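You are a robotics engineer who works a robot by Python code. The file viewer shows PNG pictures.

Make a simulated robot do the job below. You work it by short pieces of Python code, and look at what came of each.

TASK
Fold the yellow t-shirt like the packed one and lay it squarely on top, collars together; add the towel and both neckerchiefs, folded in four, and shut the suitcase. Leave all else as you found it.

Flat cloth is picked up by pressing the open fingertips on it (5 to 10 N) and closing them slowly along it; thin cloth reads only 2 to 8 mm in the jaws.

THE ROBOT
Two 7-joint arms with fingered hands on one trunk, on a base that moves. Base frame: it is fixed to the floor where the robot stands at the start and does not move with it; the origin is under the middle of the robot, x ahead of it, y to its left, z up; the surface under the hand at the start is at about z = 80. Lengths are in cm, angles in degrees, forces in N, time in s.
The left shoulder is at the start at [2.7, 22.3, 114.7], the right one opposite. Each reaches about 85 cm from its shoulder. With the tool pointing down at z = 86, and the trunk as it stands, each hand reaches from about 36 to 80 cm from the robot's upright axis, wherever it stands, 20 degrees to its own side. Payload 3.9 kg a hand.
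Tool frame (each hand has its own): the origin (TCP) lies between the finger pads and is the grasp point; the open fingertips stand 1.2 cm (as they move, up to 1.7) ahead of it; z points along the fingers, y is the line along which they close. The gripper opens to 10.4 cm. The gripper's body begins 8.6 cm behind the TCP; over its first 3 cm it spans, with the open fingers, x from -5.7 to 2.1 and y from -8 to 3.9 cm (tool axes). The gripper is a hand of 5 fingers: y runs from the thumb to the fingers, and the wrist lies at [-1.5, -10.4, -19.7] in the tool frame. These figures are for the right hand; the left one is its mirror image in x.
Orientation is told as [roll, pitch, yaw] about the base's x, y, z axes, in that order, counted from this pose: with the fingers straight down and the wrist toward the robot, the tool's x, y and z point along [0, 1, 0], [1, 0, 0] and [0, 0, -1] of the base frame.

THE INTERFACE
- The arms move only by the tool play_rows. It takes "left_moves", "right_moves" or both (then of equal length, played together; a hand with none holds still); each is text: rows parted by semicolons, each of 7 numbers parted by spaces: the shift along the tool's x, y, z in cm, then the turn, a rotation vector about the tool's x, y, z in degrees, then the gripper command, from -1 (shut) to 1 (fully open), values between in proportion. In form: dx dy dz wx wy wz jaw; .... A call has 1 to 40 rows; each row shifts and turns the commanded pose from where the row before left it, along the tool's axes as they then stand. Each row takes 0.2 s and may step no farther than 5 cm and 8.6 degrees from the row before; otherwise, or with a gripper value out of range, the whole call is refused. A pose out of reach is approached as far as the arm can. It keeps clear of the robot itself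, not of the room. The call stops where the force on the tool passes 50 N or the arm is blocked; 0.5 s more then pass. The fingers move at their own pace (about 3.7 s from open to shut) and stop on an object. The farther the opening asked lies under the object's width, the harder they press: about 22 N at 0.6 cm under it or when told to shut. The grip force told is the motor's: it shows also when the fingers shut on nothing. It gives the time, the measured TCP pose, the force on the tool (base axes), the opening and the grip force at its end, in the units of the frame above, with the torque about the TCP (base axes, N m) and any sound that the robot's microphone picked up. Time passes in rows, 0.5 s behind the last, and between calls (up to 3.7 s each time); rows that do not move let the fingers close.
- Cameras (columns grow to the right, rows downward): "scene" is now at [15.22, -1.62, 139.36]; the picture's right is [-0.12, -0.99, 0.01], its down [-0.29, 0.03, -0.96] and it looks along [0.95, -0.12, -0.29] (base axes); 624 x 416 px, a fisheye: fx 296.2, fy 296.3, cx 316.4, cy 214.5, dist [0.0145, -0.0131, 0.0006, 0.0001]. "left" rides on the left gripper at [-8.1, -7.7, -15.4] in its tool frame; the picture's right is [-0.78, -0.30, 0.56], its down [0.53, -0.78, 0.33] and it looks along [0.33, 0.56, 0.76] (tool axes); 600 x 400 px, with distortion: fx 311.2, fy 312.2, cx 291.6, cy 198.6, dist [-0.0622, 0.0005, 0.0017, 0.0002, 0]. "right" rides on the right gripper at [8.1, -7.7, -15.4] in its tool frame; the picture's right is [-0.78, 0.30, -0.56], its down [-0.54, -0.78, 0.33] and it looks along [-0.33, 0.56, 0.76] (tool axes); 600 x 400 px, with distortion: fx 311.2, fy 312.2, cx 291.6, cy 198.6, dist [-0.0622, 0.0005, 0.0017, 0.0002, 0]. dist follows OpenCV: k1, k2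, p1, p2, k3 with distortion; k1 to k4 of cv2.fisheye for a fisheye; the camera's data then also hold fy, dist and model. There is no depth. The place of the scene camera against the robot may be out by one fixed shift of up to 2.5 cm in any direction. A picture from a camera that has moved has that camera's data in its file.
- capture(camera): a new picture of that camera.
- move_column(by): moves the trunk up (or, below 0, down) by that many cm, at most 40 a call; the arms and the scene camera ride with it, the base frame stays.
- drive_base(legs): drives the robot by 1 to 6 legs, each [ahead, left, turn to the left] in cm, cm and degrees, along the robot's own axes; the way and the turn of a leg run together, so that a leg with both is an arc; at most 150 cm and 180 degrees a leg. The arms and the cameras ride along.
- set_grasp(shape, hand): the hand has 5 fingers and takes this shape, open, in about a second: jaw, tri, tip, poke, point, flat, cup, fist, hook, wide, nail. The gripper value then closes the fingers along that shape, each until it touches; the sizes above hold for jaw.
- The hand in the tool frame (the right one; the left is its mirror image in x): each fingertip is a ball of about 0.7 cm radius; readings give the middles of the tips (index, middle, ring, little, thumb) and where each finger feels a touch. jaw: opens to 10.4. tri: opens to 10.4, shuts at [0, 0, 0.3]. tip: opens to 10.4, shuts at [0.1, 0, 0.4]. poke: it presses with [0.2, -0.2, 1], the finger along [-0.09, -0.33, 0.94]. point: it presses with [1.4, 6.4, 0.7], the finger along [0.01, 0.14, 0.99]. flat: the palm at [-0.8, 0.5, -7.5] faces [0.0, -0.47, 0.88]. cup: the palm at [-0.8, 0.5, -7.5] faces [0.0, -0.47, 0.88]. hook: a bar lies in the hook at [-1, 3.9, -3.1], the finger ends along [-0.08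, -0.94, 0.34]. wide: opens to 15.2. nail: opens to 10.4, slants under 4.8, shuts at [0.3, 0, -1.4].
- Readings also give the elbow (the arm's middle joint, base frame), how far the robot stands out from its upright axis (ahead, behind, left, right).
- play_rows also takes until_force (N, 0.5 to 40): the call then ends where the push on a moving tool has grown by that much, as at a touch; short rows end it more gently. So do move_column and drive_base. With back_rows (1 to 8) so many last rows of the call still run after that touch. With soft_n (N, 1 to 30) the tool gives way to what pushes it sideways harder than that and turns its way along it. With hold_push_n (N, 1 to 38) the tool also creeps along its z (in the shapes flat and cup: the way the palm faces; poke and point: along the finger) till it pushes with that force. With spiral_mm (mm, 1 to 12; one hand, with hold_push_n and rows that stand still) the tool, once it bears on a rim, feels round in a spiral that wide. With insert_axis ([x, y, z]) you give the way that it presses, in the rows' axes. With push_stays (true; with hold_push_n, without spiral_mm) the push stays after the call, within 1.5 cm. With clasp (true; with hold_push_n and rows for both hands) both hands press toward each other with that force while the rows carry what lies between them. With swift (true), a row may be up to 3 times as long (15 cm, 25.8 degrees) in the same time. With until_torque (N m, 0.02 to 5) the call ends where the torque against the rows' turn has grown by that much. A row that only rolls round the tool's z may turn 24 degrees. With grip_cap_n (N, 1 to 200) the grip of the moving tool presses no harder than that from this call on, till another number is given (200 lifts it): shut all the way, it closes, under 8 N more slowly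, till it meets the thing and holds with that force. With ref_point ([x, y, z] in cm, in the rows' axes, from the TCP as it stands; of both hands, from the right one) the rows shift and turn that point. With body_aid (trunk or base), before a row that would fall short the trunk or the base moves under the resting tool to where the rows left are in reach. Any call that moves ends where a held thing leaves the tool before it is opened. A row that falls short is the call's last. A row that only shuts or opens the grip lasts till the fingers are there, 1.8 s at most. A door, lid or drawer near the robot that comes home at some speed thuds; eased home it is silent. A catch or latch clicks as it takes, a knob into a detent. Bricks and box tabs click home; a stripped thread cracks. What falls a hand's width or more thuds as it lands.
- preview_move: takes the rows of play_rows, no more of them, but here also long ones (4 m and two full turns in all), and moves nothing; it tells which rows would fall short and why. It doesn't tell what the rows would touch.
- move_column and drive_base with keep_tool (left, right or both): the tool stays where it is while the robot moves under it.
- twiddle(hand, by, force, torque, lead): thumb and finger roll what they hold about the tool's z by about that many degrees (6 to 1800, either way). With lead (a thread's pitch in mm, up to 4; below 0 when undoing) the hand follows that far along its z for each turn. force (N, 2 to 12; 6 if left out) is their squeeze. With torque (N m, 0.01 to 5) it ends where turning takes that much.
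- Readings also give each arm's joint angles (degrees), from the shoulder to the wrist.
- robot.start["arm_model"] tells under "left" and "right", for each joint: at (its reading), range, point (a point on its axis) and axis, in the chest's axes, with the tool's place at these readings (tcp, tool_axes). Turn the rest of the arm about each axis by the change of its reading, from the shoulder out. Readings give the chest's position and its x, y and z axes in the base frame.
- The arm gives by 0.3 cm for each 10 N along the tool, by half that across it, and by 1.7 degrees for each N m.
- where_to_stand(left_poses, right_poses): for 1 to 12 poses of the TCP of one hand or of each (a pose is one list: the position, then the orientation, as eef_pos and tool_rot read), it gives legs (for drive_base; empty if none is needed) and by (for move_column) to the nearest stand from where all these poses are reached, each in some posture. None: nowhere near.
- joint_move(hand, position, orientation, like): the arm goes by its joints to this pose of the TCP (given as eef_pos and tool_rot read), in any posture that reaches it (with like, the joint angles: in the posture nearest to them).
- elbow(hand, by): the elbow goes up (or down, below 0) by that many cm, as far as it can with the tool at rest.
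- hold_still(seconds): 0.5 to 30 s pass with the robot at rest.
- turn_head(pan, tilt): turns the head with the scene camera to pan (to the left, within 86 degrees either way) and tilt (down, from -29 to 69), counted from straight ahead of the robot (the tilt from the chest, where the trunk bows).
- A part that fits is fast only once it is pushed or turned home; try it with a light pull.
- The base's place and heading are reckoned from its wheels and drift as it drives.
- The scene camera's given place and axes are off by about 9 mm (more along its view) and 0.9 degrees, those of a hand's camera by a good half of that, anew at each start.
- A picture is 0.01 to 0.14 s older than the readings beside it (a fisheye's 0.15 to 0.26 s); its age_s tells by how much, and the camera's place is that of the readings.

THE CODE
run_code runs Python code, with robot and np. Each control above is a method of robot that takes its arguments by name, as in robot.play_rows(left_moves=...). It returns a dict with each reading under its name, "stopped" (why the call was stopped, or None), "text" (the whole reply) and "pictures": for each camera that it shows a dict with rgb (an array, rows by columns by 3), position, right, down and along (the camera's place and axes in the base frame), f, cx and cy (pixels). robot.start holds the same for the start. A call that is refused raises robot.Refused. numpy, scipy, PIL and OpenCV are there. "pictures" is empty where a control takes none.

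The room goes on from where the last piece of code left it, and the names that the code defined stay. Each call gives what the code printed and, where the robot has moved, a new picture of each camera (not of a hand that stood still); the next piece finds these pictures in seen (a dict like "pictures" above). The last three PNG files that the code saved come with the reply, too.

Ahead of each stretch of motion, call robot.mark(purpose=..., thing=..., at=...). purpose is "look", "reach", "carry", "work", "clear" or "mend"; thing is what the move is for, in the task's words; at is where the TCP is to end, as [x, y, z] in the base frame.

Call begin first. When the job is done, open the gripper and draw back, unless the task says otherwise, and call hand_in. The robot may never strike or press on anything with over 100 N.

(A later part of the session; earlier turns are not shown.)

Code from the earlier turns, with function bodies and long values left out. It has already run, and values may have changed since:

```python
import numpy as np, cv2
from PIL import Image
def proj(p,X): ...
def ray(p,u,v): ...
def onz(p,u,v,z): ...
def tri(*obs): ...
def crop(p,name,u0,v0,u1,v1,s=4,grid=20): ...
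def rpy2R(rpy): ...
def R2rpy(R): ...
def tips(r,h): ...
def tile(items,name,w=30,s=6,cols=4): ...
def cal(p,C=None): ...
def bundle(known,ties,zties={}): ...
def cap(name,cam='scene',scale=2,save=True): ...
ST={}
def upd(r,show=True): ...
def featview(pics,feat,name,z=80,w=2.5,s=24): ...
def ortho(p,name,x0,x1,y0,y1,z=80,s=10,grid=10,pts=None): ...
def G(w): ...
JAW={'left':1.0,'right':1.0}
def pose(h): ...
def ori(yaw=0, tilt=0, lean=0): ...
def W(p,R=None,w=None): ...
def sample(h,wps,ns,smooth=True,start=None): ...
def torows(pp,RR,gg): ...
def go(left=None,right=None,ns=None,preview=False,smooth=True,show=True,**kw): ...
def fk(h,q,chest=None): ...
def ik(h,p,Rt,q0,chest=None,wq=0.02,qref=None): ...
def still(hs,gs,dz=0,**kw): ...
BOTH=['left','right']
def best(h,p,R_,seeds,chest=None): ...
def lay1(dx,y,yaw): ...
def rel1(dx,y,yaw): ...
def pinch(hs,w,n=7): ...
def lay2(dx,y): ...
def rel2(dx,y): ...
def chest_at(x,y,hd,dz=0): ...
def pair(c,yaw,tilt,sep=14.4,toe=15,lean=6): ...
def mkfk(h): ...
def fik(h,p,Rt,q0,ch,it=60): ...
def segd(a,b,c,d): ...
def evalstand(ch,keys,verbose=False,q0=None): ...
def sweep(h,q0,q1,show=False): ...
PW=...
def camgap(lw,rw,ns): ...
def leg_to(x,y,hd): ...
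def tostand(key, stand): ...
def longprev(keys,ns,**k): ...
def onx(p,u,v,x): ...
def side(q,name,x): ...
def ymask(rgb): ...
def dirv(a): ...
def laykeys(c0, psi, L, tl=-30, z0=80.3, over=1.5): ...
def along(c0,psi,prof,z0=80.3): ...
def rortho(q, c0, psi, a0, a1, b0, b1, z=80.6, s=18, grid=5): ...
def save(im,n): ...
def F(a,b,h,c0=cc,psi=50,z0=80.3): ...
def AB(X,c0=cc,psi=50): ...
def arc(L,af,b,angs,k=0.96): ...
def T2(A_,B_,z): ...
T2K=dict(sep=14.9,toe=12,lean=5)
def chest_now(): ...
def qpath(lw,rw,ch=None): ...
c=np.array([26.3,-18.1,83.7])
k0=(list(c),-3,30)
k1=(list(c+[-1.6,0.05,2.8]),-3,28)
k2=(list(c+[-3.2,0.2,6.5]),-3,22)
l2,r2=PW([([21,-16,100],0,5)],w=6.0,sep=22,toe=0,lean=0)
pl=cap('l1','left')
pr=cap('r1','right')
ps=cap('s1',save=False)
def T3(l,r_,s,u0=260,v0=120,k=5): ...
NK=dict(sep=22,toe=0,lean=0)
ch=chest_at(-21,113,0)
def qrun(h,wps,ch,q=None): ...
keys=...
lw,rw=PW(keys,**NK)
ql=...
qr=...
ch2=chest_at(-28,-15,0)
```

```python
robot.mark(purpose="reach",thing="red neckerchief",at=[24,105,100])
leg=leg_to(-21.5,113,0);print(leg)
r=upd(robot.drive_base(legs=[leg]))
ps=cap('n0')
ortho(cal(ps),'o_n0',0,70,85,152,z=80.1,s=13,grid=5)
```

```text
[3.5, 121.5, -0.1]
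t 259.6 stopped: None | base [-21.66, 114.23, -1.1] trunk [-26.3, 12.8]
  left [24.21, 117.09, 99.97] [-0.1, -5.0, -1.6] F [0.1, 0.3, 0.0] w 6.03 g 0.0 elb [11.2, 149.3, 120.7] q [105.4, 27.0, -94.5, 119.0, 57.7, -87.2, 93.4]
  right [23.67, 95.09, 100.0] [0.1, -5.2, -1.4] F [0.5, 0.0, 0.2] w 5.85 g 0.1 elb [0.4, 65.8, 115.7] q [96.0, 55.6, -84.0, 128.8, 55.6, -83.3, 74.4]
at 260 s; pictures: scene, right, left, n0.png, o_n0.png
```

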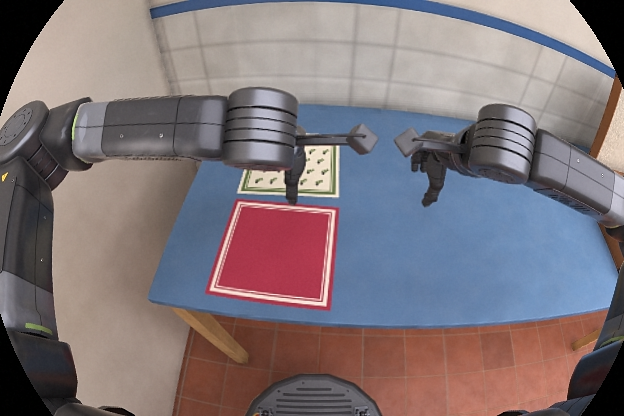

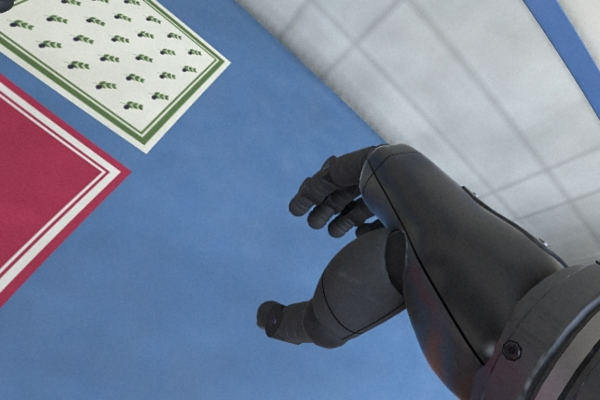

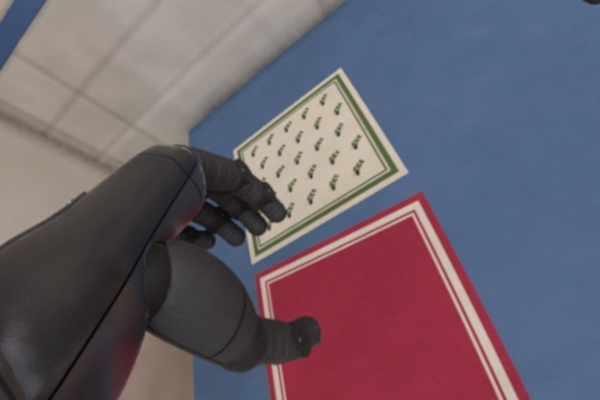

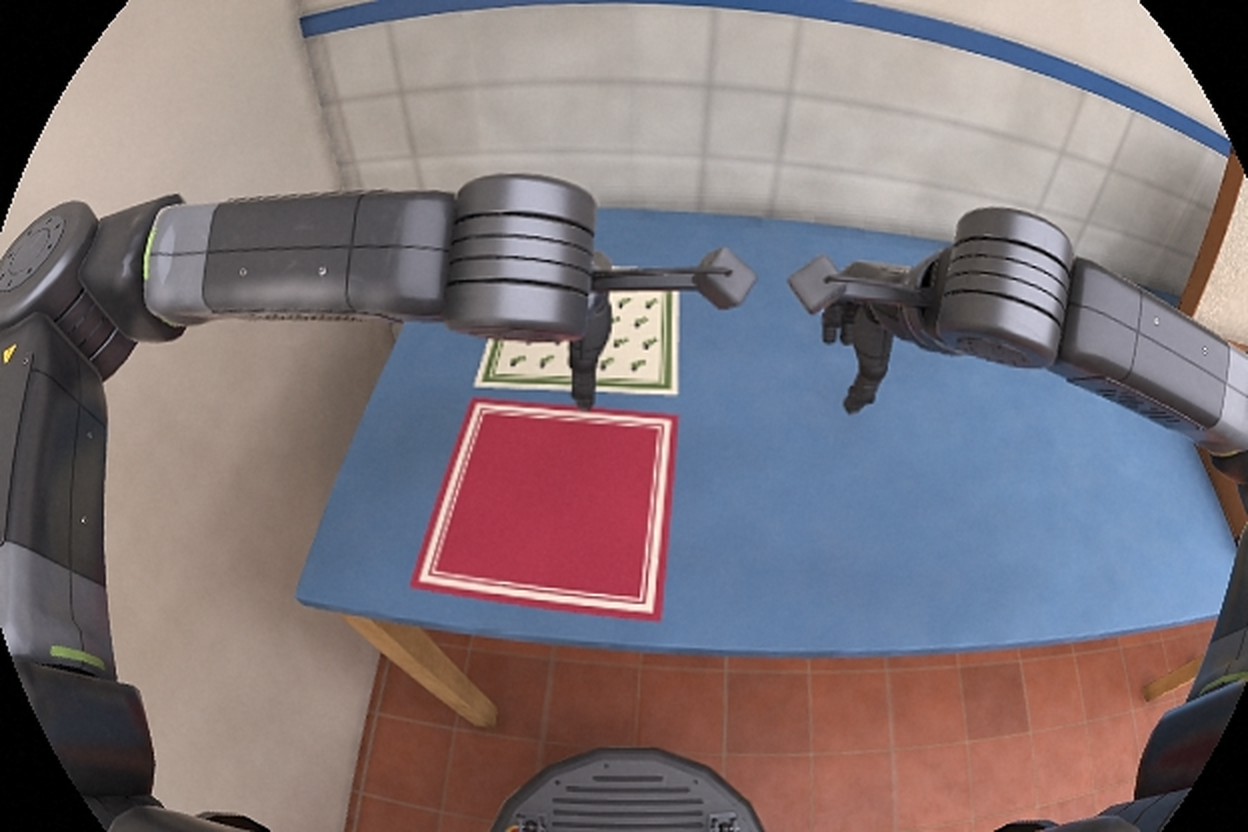

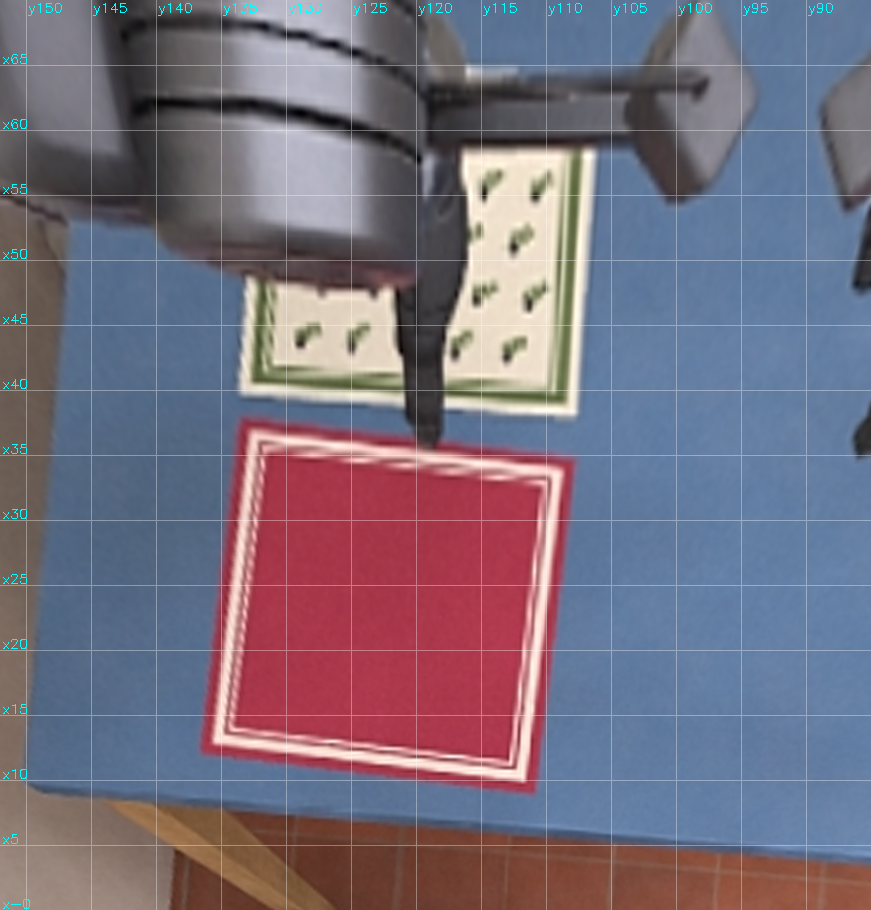

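```python
pl=cap('l1','left',save=False);pr=cap('r1','right',save=False)
for nm,p_,pts in (('left',pl,[(423,192),(256,275),(409,173),(341,68),(233,151),(253,264)]),('right',pr,[(131,171),(147,154),(231,62)]),('scene',ps,[(339,208),(235.5,198.5),(205.5,293),(330.5,310),(339,197.5),(237,193)])):
    print(nm,[onz(cal(p_),u,v,80.1)[:2].round(1).tolist() for u,v in pts])
# wall: floor line on the left
print([onz(cal(ps),u/2,v/2,0).round(0) for u,v in [(380,655),(362,740),(352,820)]])
ortho(cal(pl),'o_l',10,70,95,145,z=80.1,s=16,grid=5)
```

```text
left [[34.7, 107.8], [37.7, 133.2], [37.9, 107.7], [63.6, 106.1], [65.3, 131.9], [39.6, 133.2]]
right [[34.8, 107.5], [38.0, 107.2], [63.8, 105.5]]
scene [[34.5, 107.8], [37.8, 133.6], [12.1, 136.4], [9.0, 110.8], [37.8, 107.5], [39.7, 133.5]]
[array([ 26., 174.,   0.]), array([  4., 176.,   0.]), array([-15., 176.,   0.])]
at 260 s; pictures: o_l.png
```

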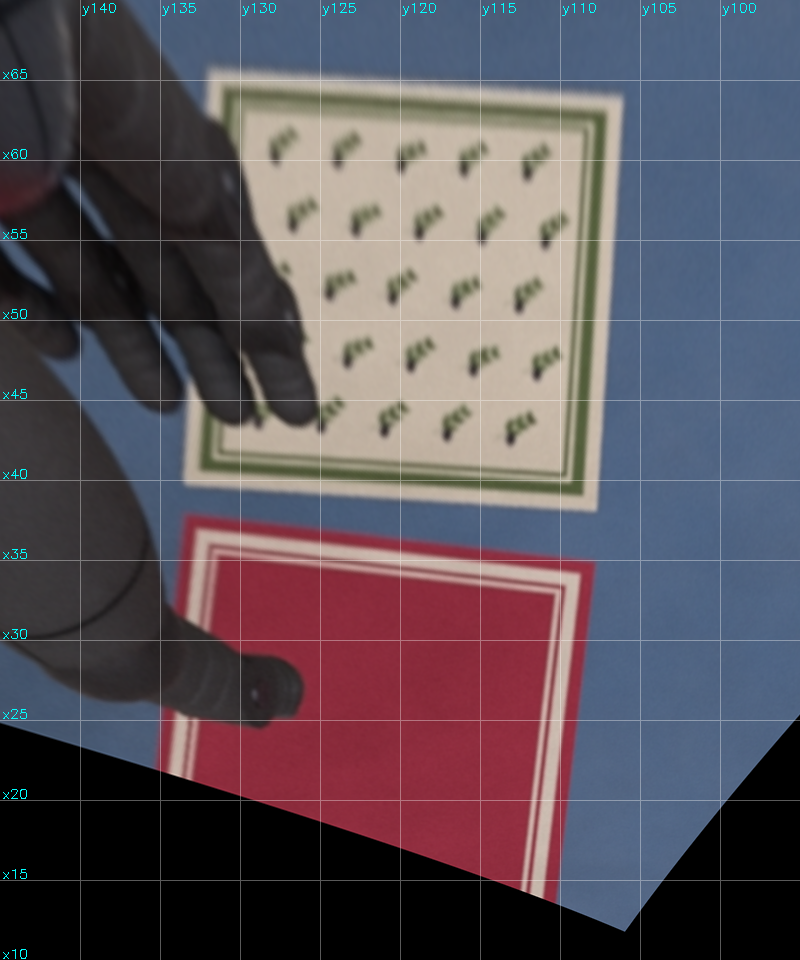

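```python
NK=dict(sep=21.5,toe=0,lean=0)
RC=[23.4,122.1];RY=-6.7
keys=[([23.5,120.5,89],-6,0.5),([RC[0],RC[1],82.3],RY,0)]
lw,rw=PW(keys,w=6.0,**NK)
print(camgap(lw,rw,[8,5]).min());qpath(lw,rw)
t=go(lw,rw,[8,5],preview=True)['text']
assert camgap(lw,rw,[8,5]).min()>5 and 'every row is in reach' in t
robot.mark(purpose="reach",thing="red neckerchief",at=[RC[0],RC[1],82.3])
r=go(lw,rw,[8,5])
if r['stopped'] is None:
    r=pinch(BOTH,6.0,7)
    for h in BOTH: print(h,tips(ST,h).round(1).tolist())
pl=cap('l1','left');pr=cap('r1','right')
```

```text
5.3
left [ 24.6 131.2  89. ] [ 91.  54. -99. 124.  46. -69.  75.] 0.0 20.0 elb [  3. 162. 113.]
left [ 24.7 132.8  82.3] [ 78.  55. -97. 120.  36. -63.  74.] 0.0 24.0 elb [  2. 162. 109.]
right [ 22.4 109.8  89. ] [  96.   24. -105.  118.   49.  -85.  105.] 0.0 26.0 elb [ 11.  80. 116.]
right [ 22.1 111.4  82.3] [  88.   20. -108.  113.   40.  -84.  108.] 0.0 31.0 elb [ 12.  82. 111.]
every row is in reach
left fingertips at the last pose, as now bent (base frame): [[28.2, 131.7, 81.9], [28.4, 133.4, 81.9], [28.6, 135.1, 82.3], [29.0, 136.6, 83.5], [20.9, 133.2, 82.0]]
right fingertips at the last pose, as now bent (base frame): [[25.8, 111.5, 81.9], [25.6, 109.9, 81.9], [25.5, 108.2, 82.3], [25.6, 106.6, 83.5], [18.3, 111.8, 82.0]]
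t 263.3 stopped: None | base [-21.66, 114.24, -1.1] trunk [-26.3, 12.8]
  left [24.62, 132.74, 82.31] [-0.2, -0.1, -6.5] F [-0.2, 0.2, 0.1] w 6.03 g 0.0 elb [2.6, 161.7, 111.6] q [86.8, 54.0, -107.0, 120.0, 36.4, -60.2, 79.4]
  right [22.1, 111.42, 82.29] [-0.1, -0.2, -6.5] F [0.4, 0.2, 0.0] w 5.85 g 0.0 elb [10.5, 81.1, 106.2] q [78.2, 22.2, -97.7, 113.1, 34.7, -89.9, 100.7]
  > left joints allow a turn about the tool's z of: [40.0, -110.0]
  > right joints allow a turn about the tool's z of: [90.0, -70.0]
t 265.0 stopped: None | base [-21.66, 114.24, -1.1] trunk [-26.3, 12.8]
  left [24.71, 132.67, 81.22] [-0.2, -0.3, -6.5] F [-0.2, 1.0, 7.6] w 6.05 g 0.1 elb [2.8, 161.5, 110.9] q [85.0, 53.3, -107.1, 118.7, 34.6, -59.4, 80.0]
  right [22.13, 111.39, 81.17] [-0.1, -0.2, -6.6] F [0.4, -0.7, 8.3] w 5.9 g 0.1 elb [10.3, 81.1, 105.5] q [76.9, 22.1, -98.3, 111.9, 33.4, -88.8, 100.6]
  > left_mean force: [-0.08, 0.38, 3.23]
  > right_mean force: [0.62, -0.15, 3.24]
  > left joints allow a turn about the tool's z of: [40.0, -110.0]
  > right joints allow a turn about the tool's z of: [90.0, -70.0]
t 266.2 stopped: stopped in row 2 (left hand): the held thing left the tool; the commanded pose is now the measured one | base [-21.66, 114.24, -1.1] trunk [-26.3, 12.9]
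  left [24.9, 132.53, 81.25] [-0.3, -0.6, -6.6] F [0.1, -0.6, 2.9] w 5.1 g 0.1 elb [2.8, 161.5, 110.9] q [85.0, 53.3, -107.0, 118.8, 34.2, -59.3, 80.2]
  right [22.33, 111.39, 81.24] [0.0, -0.5, -6.6] F [1.4, 0.4, 4.4] w 4.93 g 0.0 elb [10.3, 81.1, 105.5] q [76.9, 22.1, -98.2, 112.0, 33.1, -89.0, 100.7]
  > left_mean force: [0.74, -0.12, 5.25]
  > right_mean force: [1.09, -0.21, 4.65]
  > left joints allow a turn about the tool's z of: [40.0, -110.0]
  > right joints allow a turn about the tool's z of: [90.0, -70.0]
  > stopped in row 2 (left hand): the held thing left the tool; the commanded pose is now the measured one
left [[28.5, 131.5, 80.8], [28.2, 133.3, 80.9], [28.4, 135.0, 81.3], [28.7, 136.3, 82.5], [21.9, 132.9, 80.9]]
right [[25.8, 111.5, 80.9], [25.3, 109.9, 80.9], [25.2, 108.2, 81.2], [25.1, 106.8, 82.5], [19.2, 111.7, 80.8]]
at 267 s; pictures: scene, right, left, l1.png, r1.png
```

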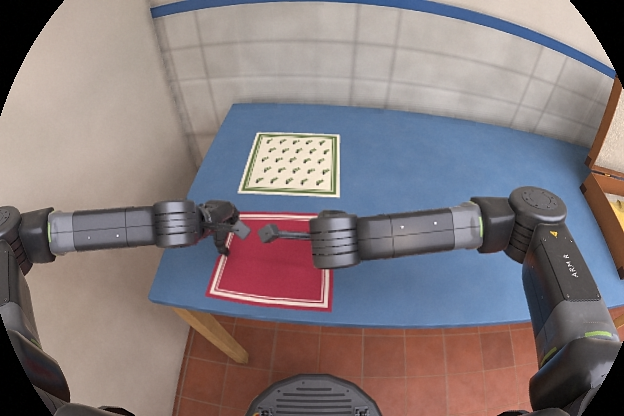

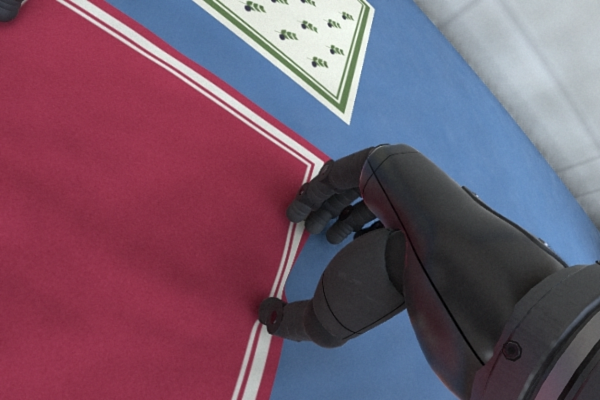

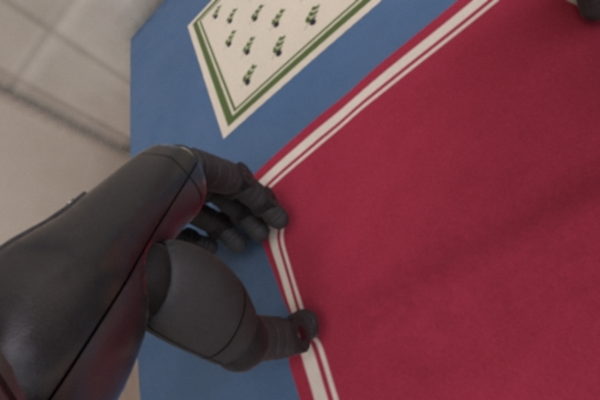

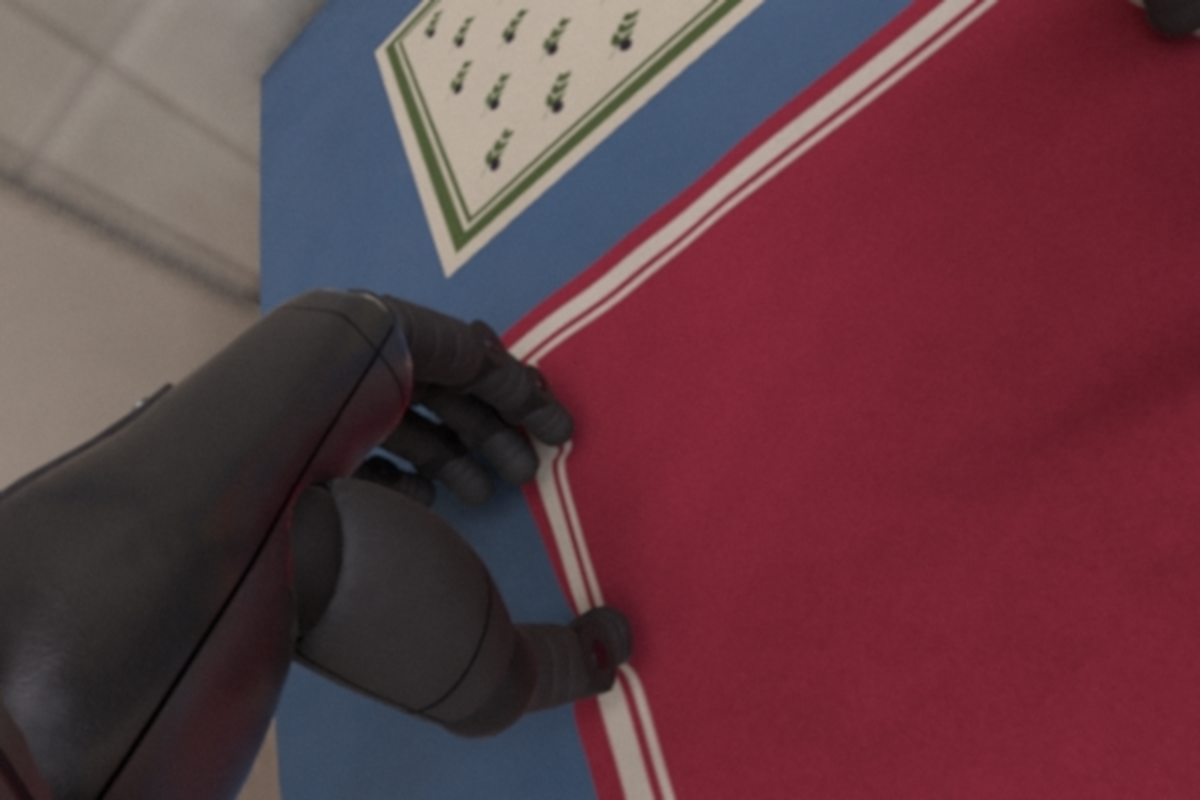

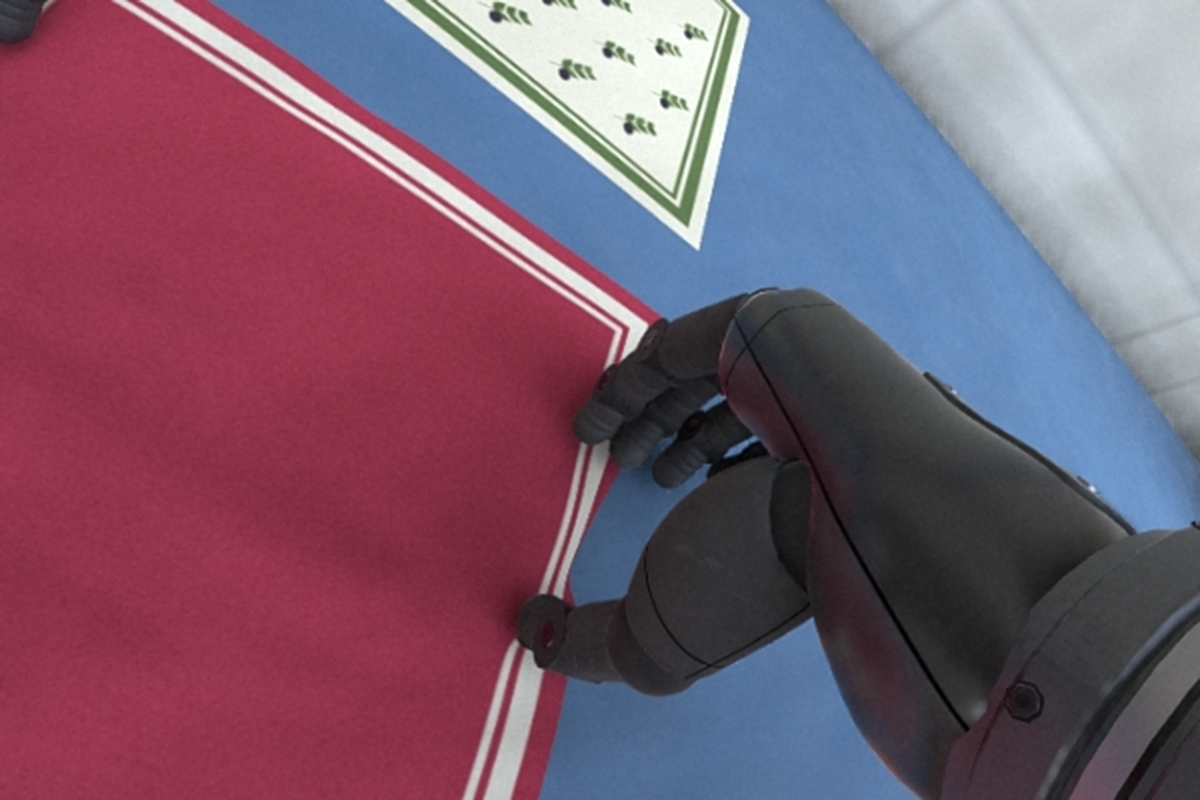

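```python
robot.mark(purpose="reach",thing="red neckerchief",at=[RC[0],RC[1],81.3])
gs=[G(4.9)]+list(np.linspace(G(4.9),-1,10)[1:])+[-1]
r=still(BOTH,gs,hold_push_n=7)
for h in BOTH: print(h,tips(ST,h).round(1).tolist())
pl=cap('l1','left');pr=cap('r1','right')
```

```text
t 268.2 stopped: stopped in row 2 (left hand): the held thing left the tool; the commanded pose is now the measured one | base [-21.66, 114.24, -1.1] trunk [-26.3, 12.9]
  left [24.9, 132.53, 81.23] [-0.3, -0.7, -6.6] F [-0.3, -0.2, 5.8] w 4.66 g 0.1 elb [2.8, 161.5, 110.8] q [84.8, 53.3, -106.9, 118.7, 33.9, -59.4, 80.3]
  right [22.21, 111.38, 81.25] [-0.1, -0.1, -6.5] F [0.4, 0.4, 0.4] w 4.8 g 0.1 elb [10.3, 81.1, 105.5] q [76.9, 22.1, -98.0, 112.0, 33.5, -89.0, 100.4]
  > left_mean force: [0.27, -0.33, 4.1]
  > left_touch: [-, -, -, -, [-0.36, -3.07, 1.22]]
  > right_mean force: [0.29, 0.11, 6.02]
  > left joints allow a turn about the tool's z of: [40.0, -110.0]
  > right joints allow a turn about the tool's z of: [90.0, -70.0]
  > stopped in row 2 (left hand): the held thing left the tool; the commanded pose is now the measured one
left [[28.3, 131.6, 80.9], [28.2, 133.3, 80.8], [28.1, 135.0, 81.2], [28.4, 136.4, 82.5], [22.1, 132.9, 81.0]]
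right [[25.4, 111.6, 80.9], [25.2, 109.9, 80.8], [25.1, 108.2, 81.2], [25.0, 106.8, 82.5], [19.0, 111.6, 81.0]]
at 269 s; pictures: scene, left, l1.png, r1.png
```

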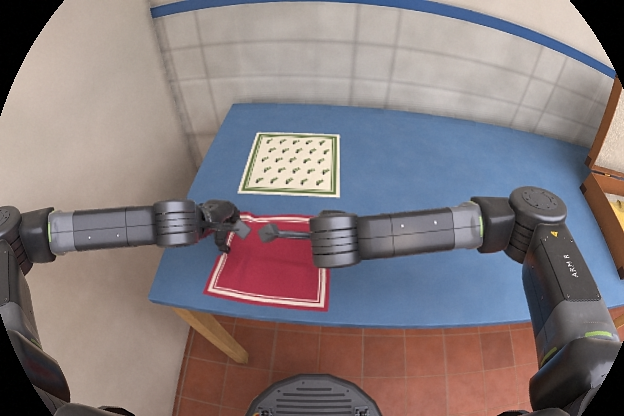

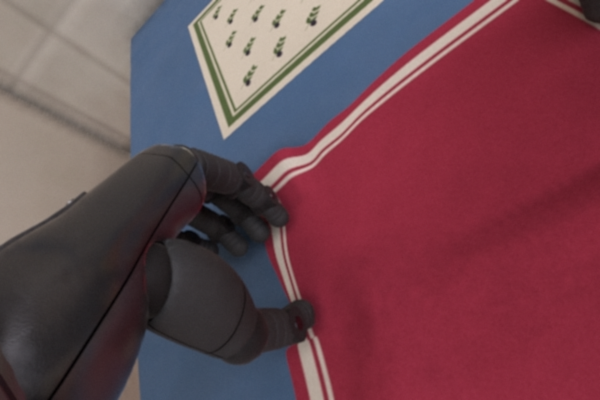

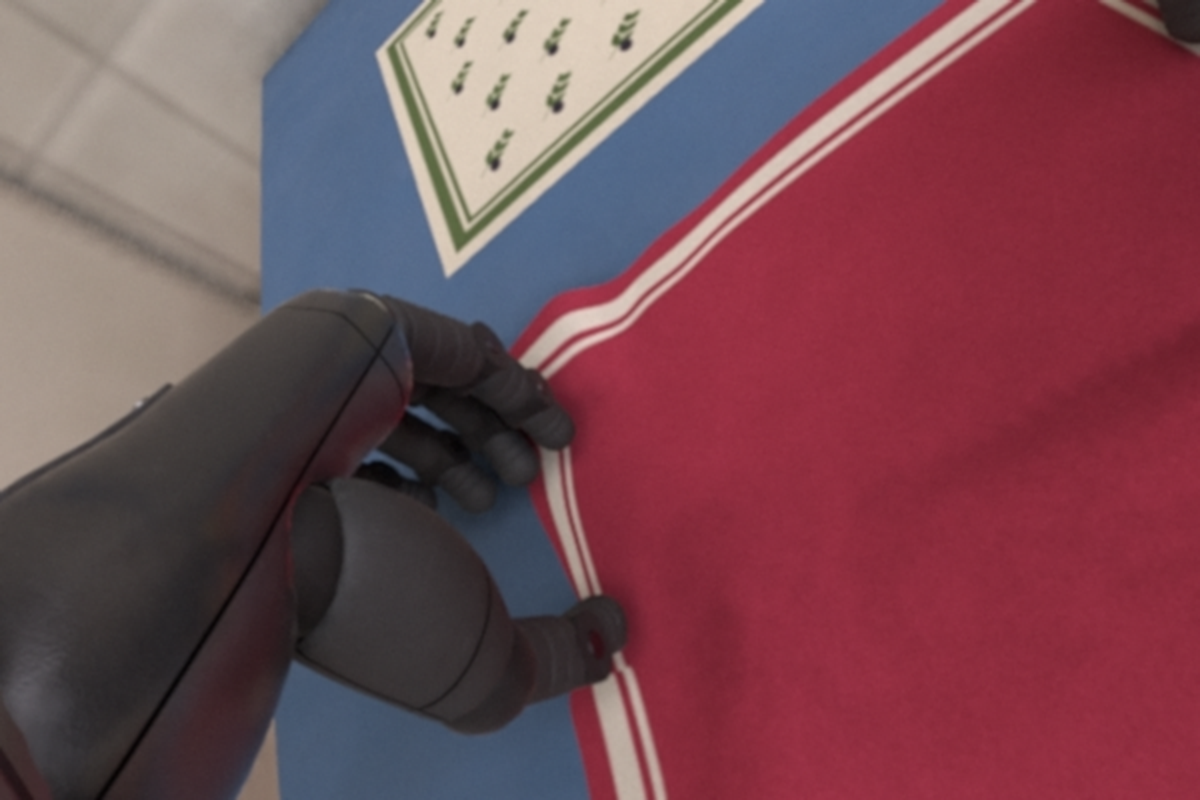

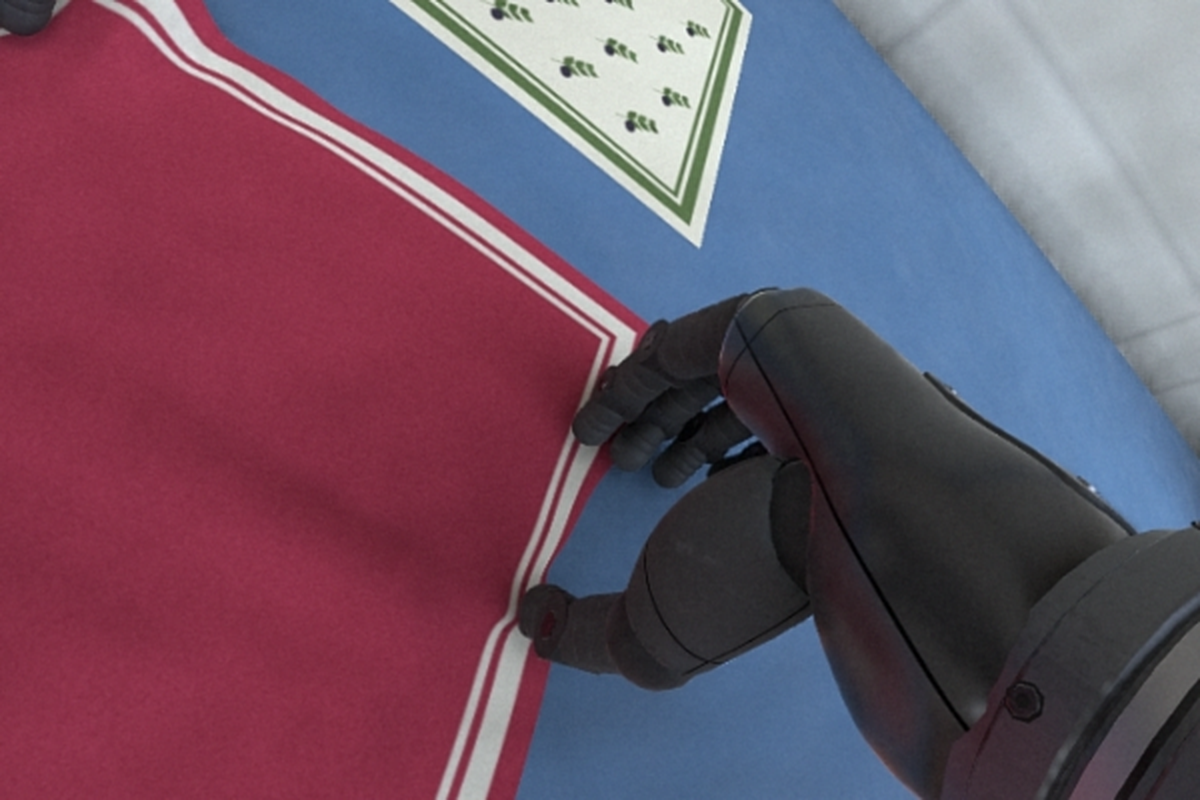

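```python
ps=cap('s1',save=False)
print(r['text'])
def otips(p,name,x0,x1,y0,y1,z=80.1,s=22):
    ortho(cal(p),name,x0,x1,y0,y1,z=z,s=s,grid=5)
    im=np.array(Image.open(name+'.png').convert('RGB'))
    for h in BOTH:
        for t in tips(ST,h):
            cv2.circle(im,(int((y1-t[1])*s),int((x1-t[0])*s)),5,(0,255,0),1)
    Image.fromarray(im).save(name+'.png')
otips(ps,'o_s',5,42,102,142);otips(pl,'o_l',5,42,102,142);otips(pr,'o_r',5,42,102,142)
```

```text
time: 268.2
left_eef_pos: [24.9, 132.53, 81.23]
left_tool_rot: [-0.3, -0.7, -6.6]
left_wrist_force: [-0.3, -0.2, 5.8]
left_mean force: [0.27, -0.33, 4.1]
left_moment: [0.02, -0.04, 0.04]
left_gripper_width: 4.66
left_grasp_force: 0.1
left_shape: jaw
left_fingertips: [[-0.58, 3.47, 0.39], [1.18, 3.13, 0.46], [2.82, 2.88, 0.03], [4.26, 3.08, -1.29], [0.01, -2.79, 0.2]]
left_touch: [-, -, -, -, [-0.36, -3.07, 1.22]]
left_joint angles: [84.8, 53.3, -106.9, 118.7, 33.9, -59.4, 80.3]
left_elbow: [2.8, 161.5, 110.8]
right_eef_pos: [22.21, 111.38, 81.25]
right_tool_rot: [-0.1, -0.1, -6.5]
right_wrist_force: [0.4, 0.4, 0.4]
right_mean force: [0.29, 0.11, 6.02]
right_moment: [-0.04, 0.06, -0.01]
right_gripper_width: 4.8
right_grasp_force: 0.1
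right_shape: jaw
right_fingertips: [[0.57, 3.11, 0.4], [-1.09, 3.16, 0.49], [-2.82, 3.18, 0.02], [-4.28, 3.31, -1.22], [-0.1, -3.19, 0.26]]
right_joint angles: [76.9, 22.1, -98.0, 112.0, 33.5, -89.0, 100.4]
right_elbow: [10.3, 81.1, 105.5]
left joints allow a turn about the tool's z of: [40.0, -110.0]
right joints allow a turn about the tool's z of: [90.0, -70.0]
trunk travel left (down, up): [-26.3, 12.9]
robot x, y, heading: [-21.66, 114.24, -1.1]
stands out: [53.0, 39.0, 54.0, 39.0]
chest position: [-22.75, 114.58, 114.78]
chest axes: [[0.9979, -0.0178, -0.0618], [0.0178, 0.9998, -0.0008], [0.0618, -0.0003, 0.9981]]
head pan, tilt: [0.0, 48.0]
stopped in row 2 (left hand): the held thing left the tool; the commanded pose is now the measured one
at 269 s; pictures: o_s.png, o_l.png, o_r.png
```

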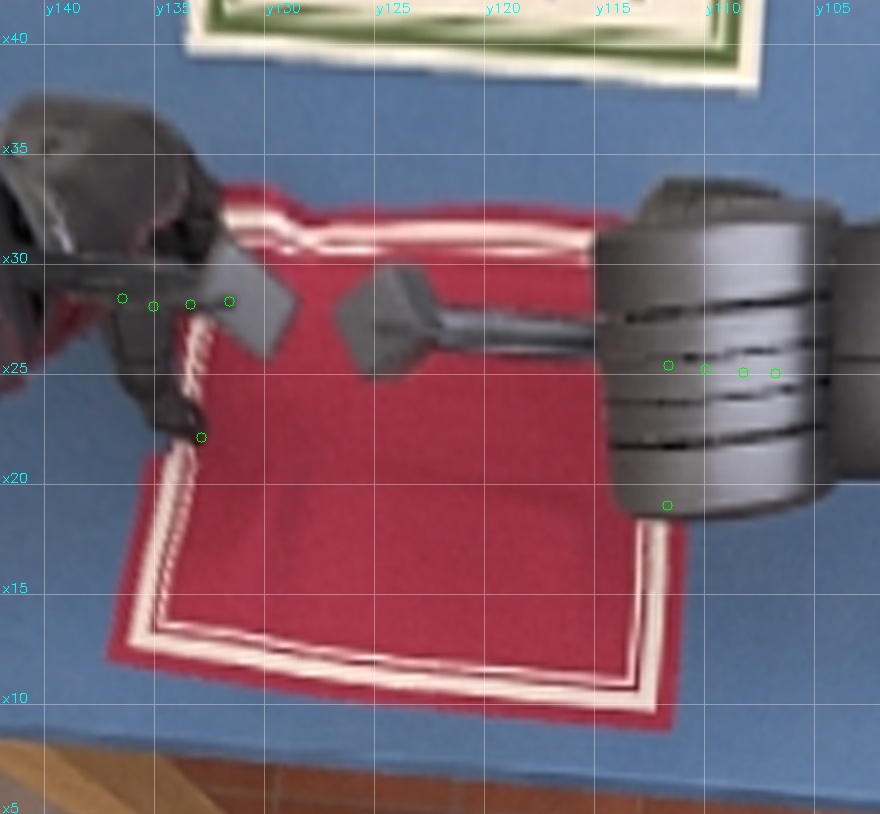

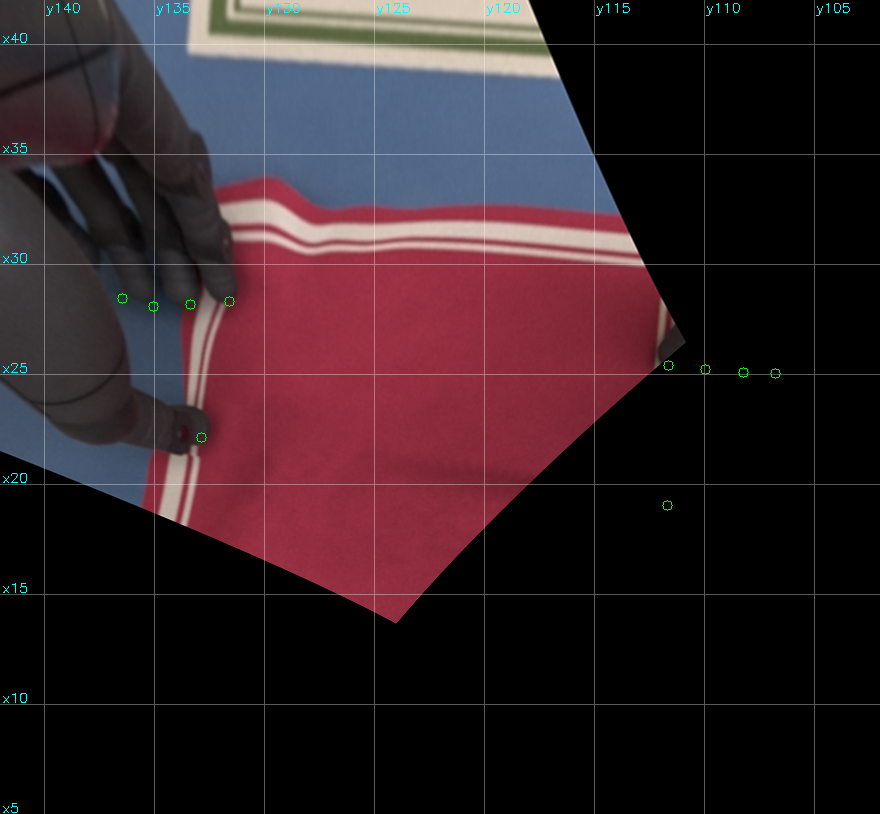

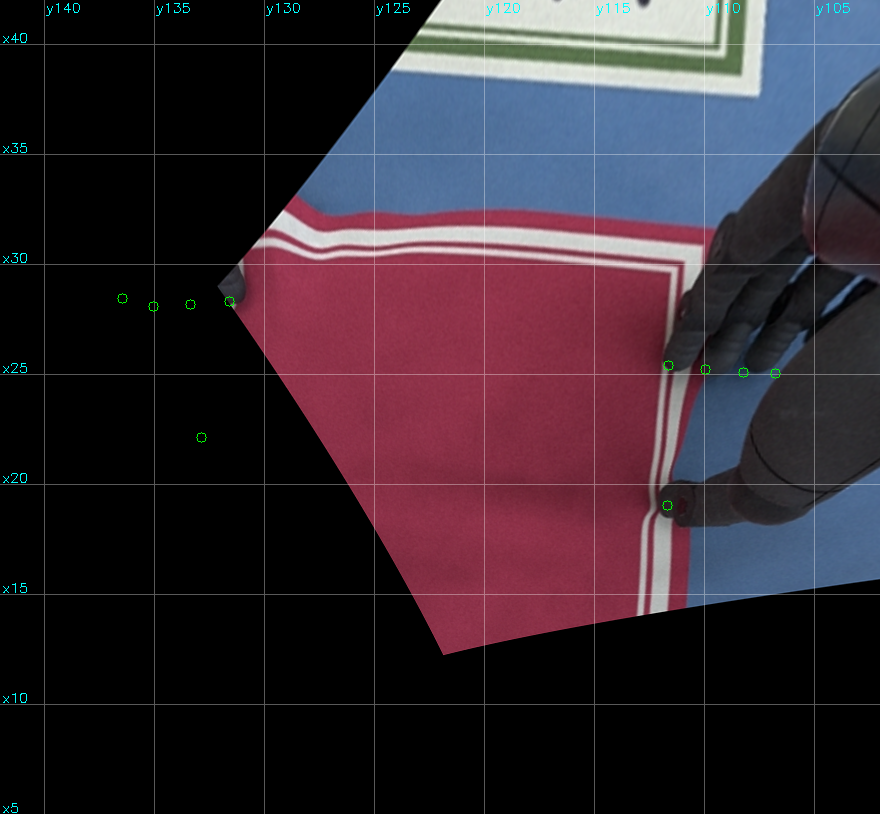

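```python
JAW['left']=G(4.66);JAW['right']=G(4.8)
robot.mark(purpose="mend",thing="red neckerchief",at=[23.4,122.1,86])
keys=[([RC[0],RC[1],83],RY,0),([RC[0],RC[1],86],RY,0)]
lw,rw=PW(keys,w=[4.8,6.0],**NK)
r=go(lw,rw,[3,3])
pl=cap('l1','left');pr=cap('r1','right');ps=cap('s1',save=False)
otips(ps,'o_s',5,42,102,142)
```

```text
t 270.4 stopped: None | base [-21.66, 114.24, -1.1] trunk [-26.3, 12.9]
  left [24.61, 132.79, 85.73] [0.1, 0.1, -6.5] F [-0.1, 0.2, 0.0] w 5.96 g 0.1 elb [2.2, 162.2, 112.9] q [90.0, 55.2, -104.1, 122.2, 42.3, -63.5, 75.9]
  right [22.14, 111.38, 86.01] [-0.1, -0.2, -6.6] F [0.4, 0.0, -0.2] w 5.85 g 0.1 elb [10.7, 80.8, 107.5] q [80.5, 22.7, -93.4, 115.4, 38.8, -93.5, 98.5]
  > left joints allow a turn about the tool's z of: [220.0, -110.0]
  > right joints allow a turn about the tool's z of: [80.0, -250.0]
at 270 s; pictures: scene, right, left, l1.png, r1.png, o_s.png
```

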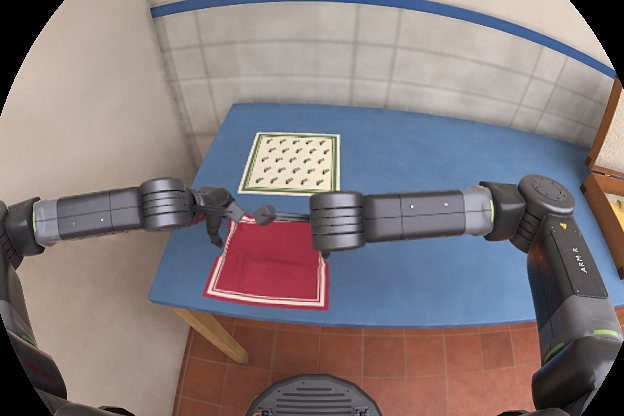

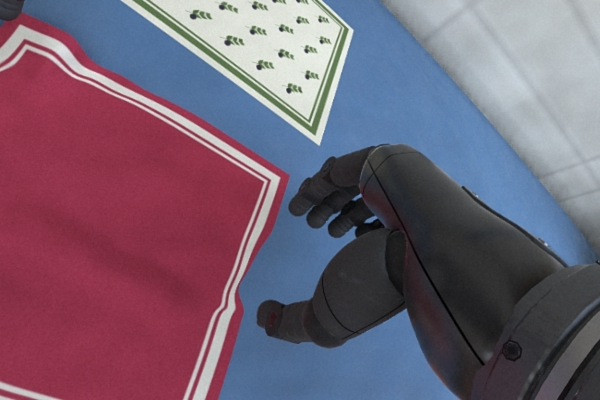

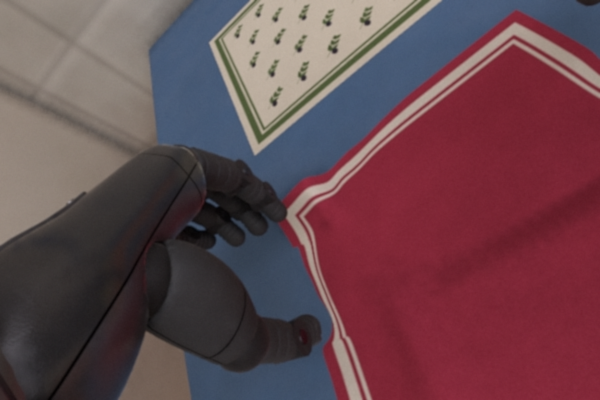

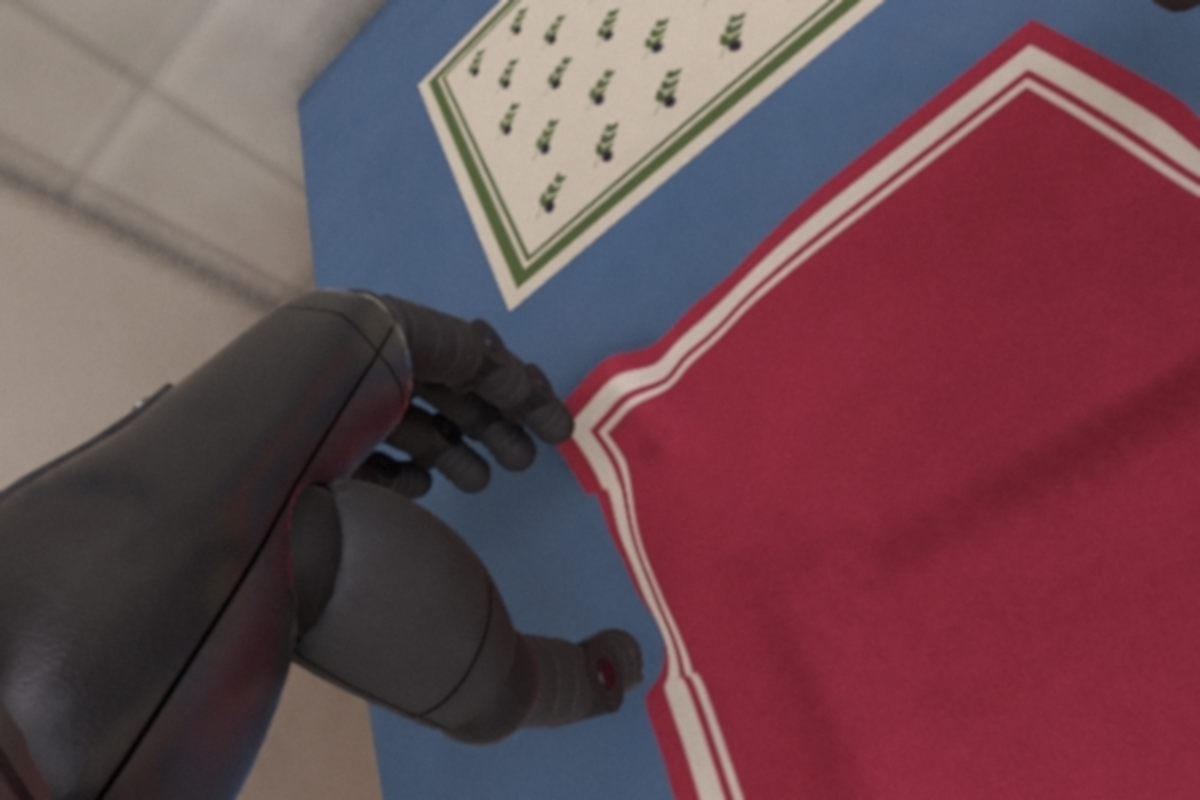

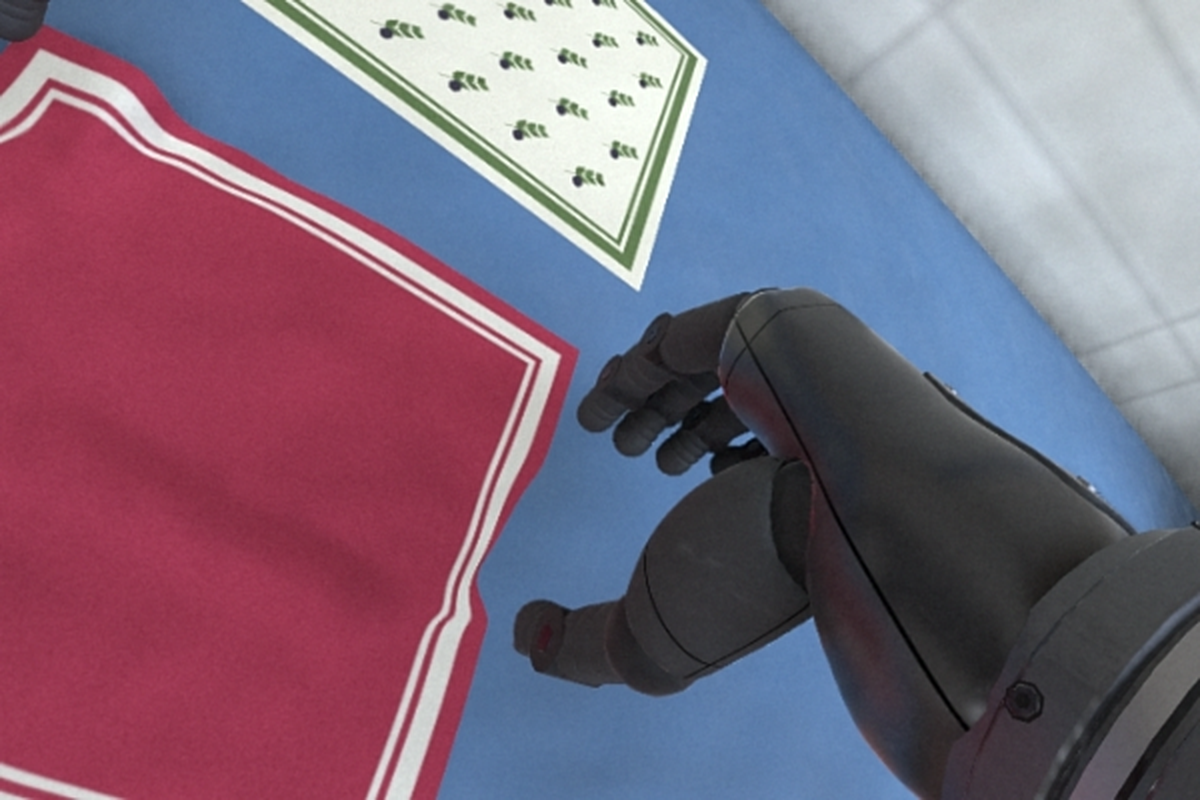

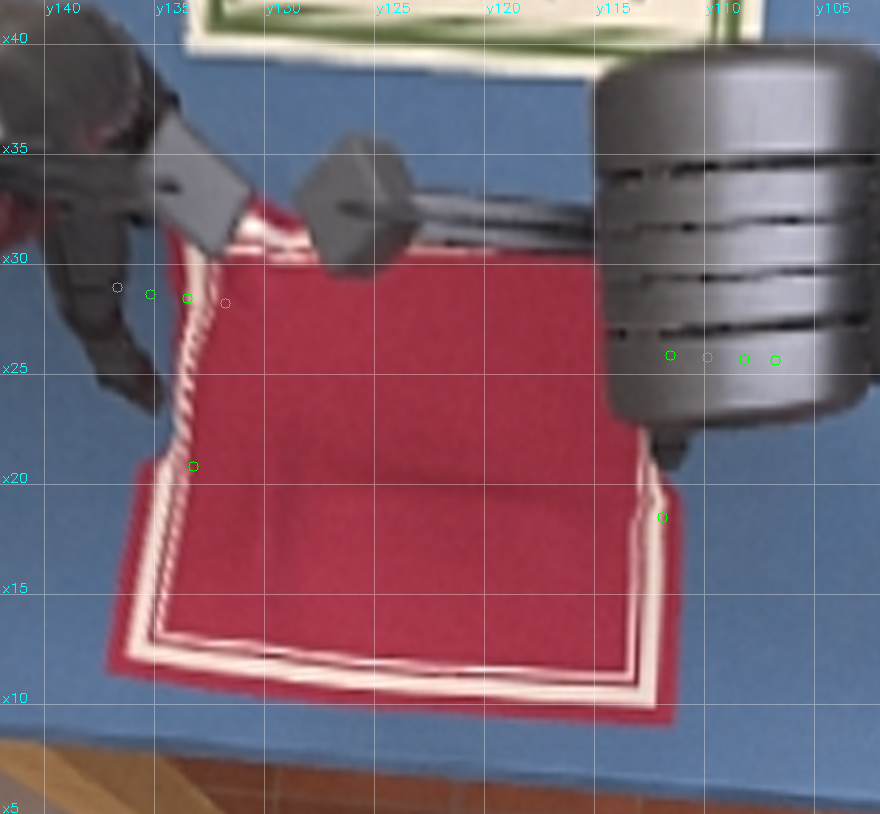

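```python
otips(pl,'o_l',5,42,102,142);otips(pr,'o_r',5,42,102,142)
def T2(l,r_): return tri((cal(pl),l[0]/2,l[1]/2),(cal(pr),r_[0]/2,r_[1]/2))
print('far right outer',T2((1033,21),(577,351)))
print('far right inner',T2((1027,80),(535,362)))
print('far left inner',T2((598,432),(52,88)))
print('wave',T2((610,357),(145,70)))
for nm,(u,v) in dict(nl=(204,294),nr=(328,309)).items(): print(nm,onz(cal(ps),u,v,80.1).round(1))
```

```text
far right outer (array([ 33.55, 109.25,  78.39]), [array([1. , 0.3]), array([ 0. , -0.7])])
far right inner (array([ 32.03, 111.06,  77.84]), [array([0.6, 0. ]), array([-0.1, -0.5])])
far left inner (array([ 32.22, 133.28,  77.7 ]), [array([-0.2, -0.3]), array([-0.3,  0.3])])
wave (array([ 33.22, 130.35,  80.12]), [array([-0.5, -0.8]), array([-0.7,  0.8])])
nl [ 11.9 136.8  80.1]
nr [  9.2 111.4  80.1]
at 270 s; pictures: o_l.png, o_r.png
```

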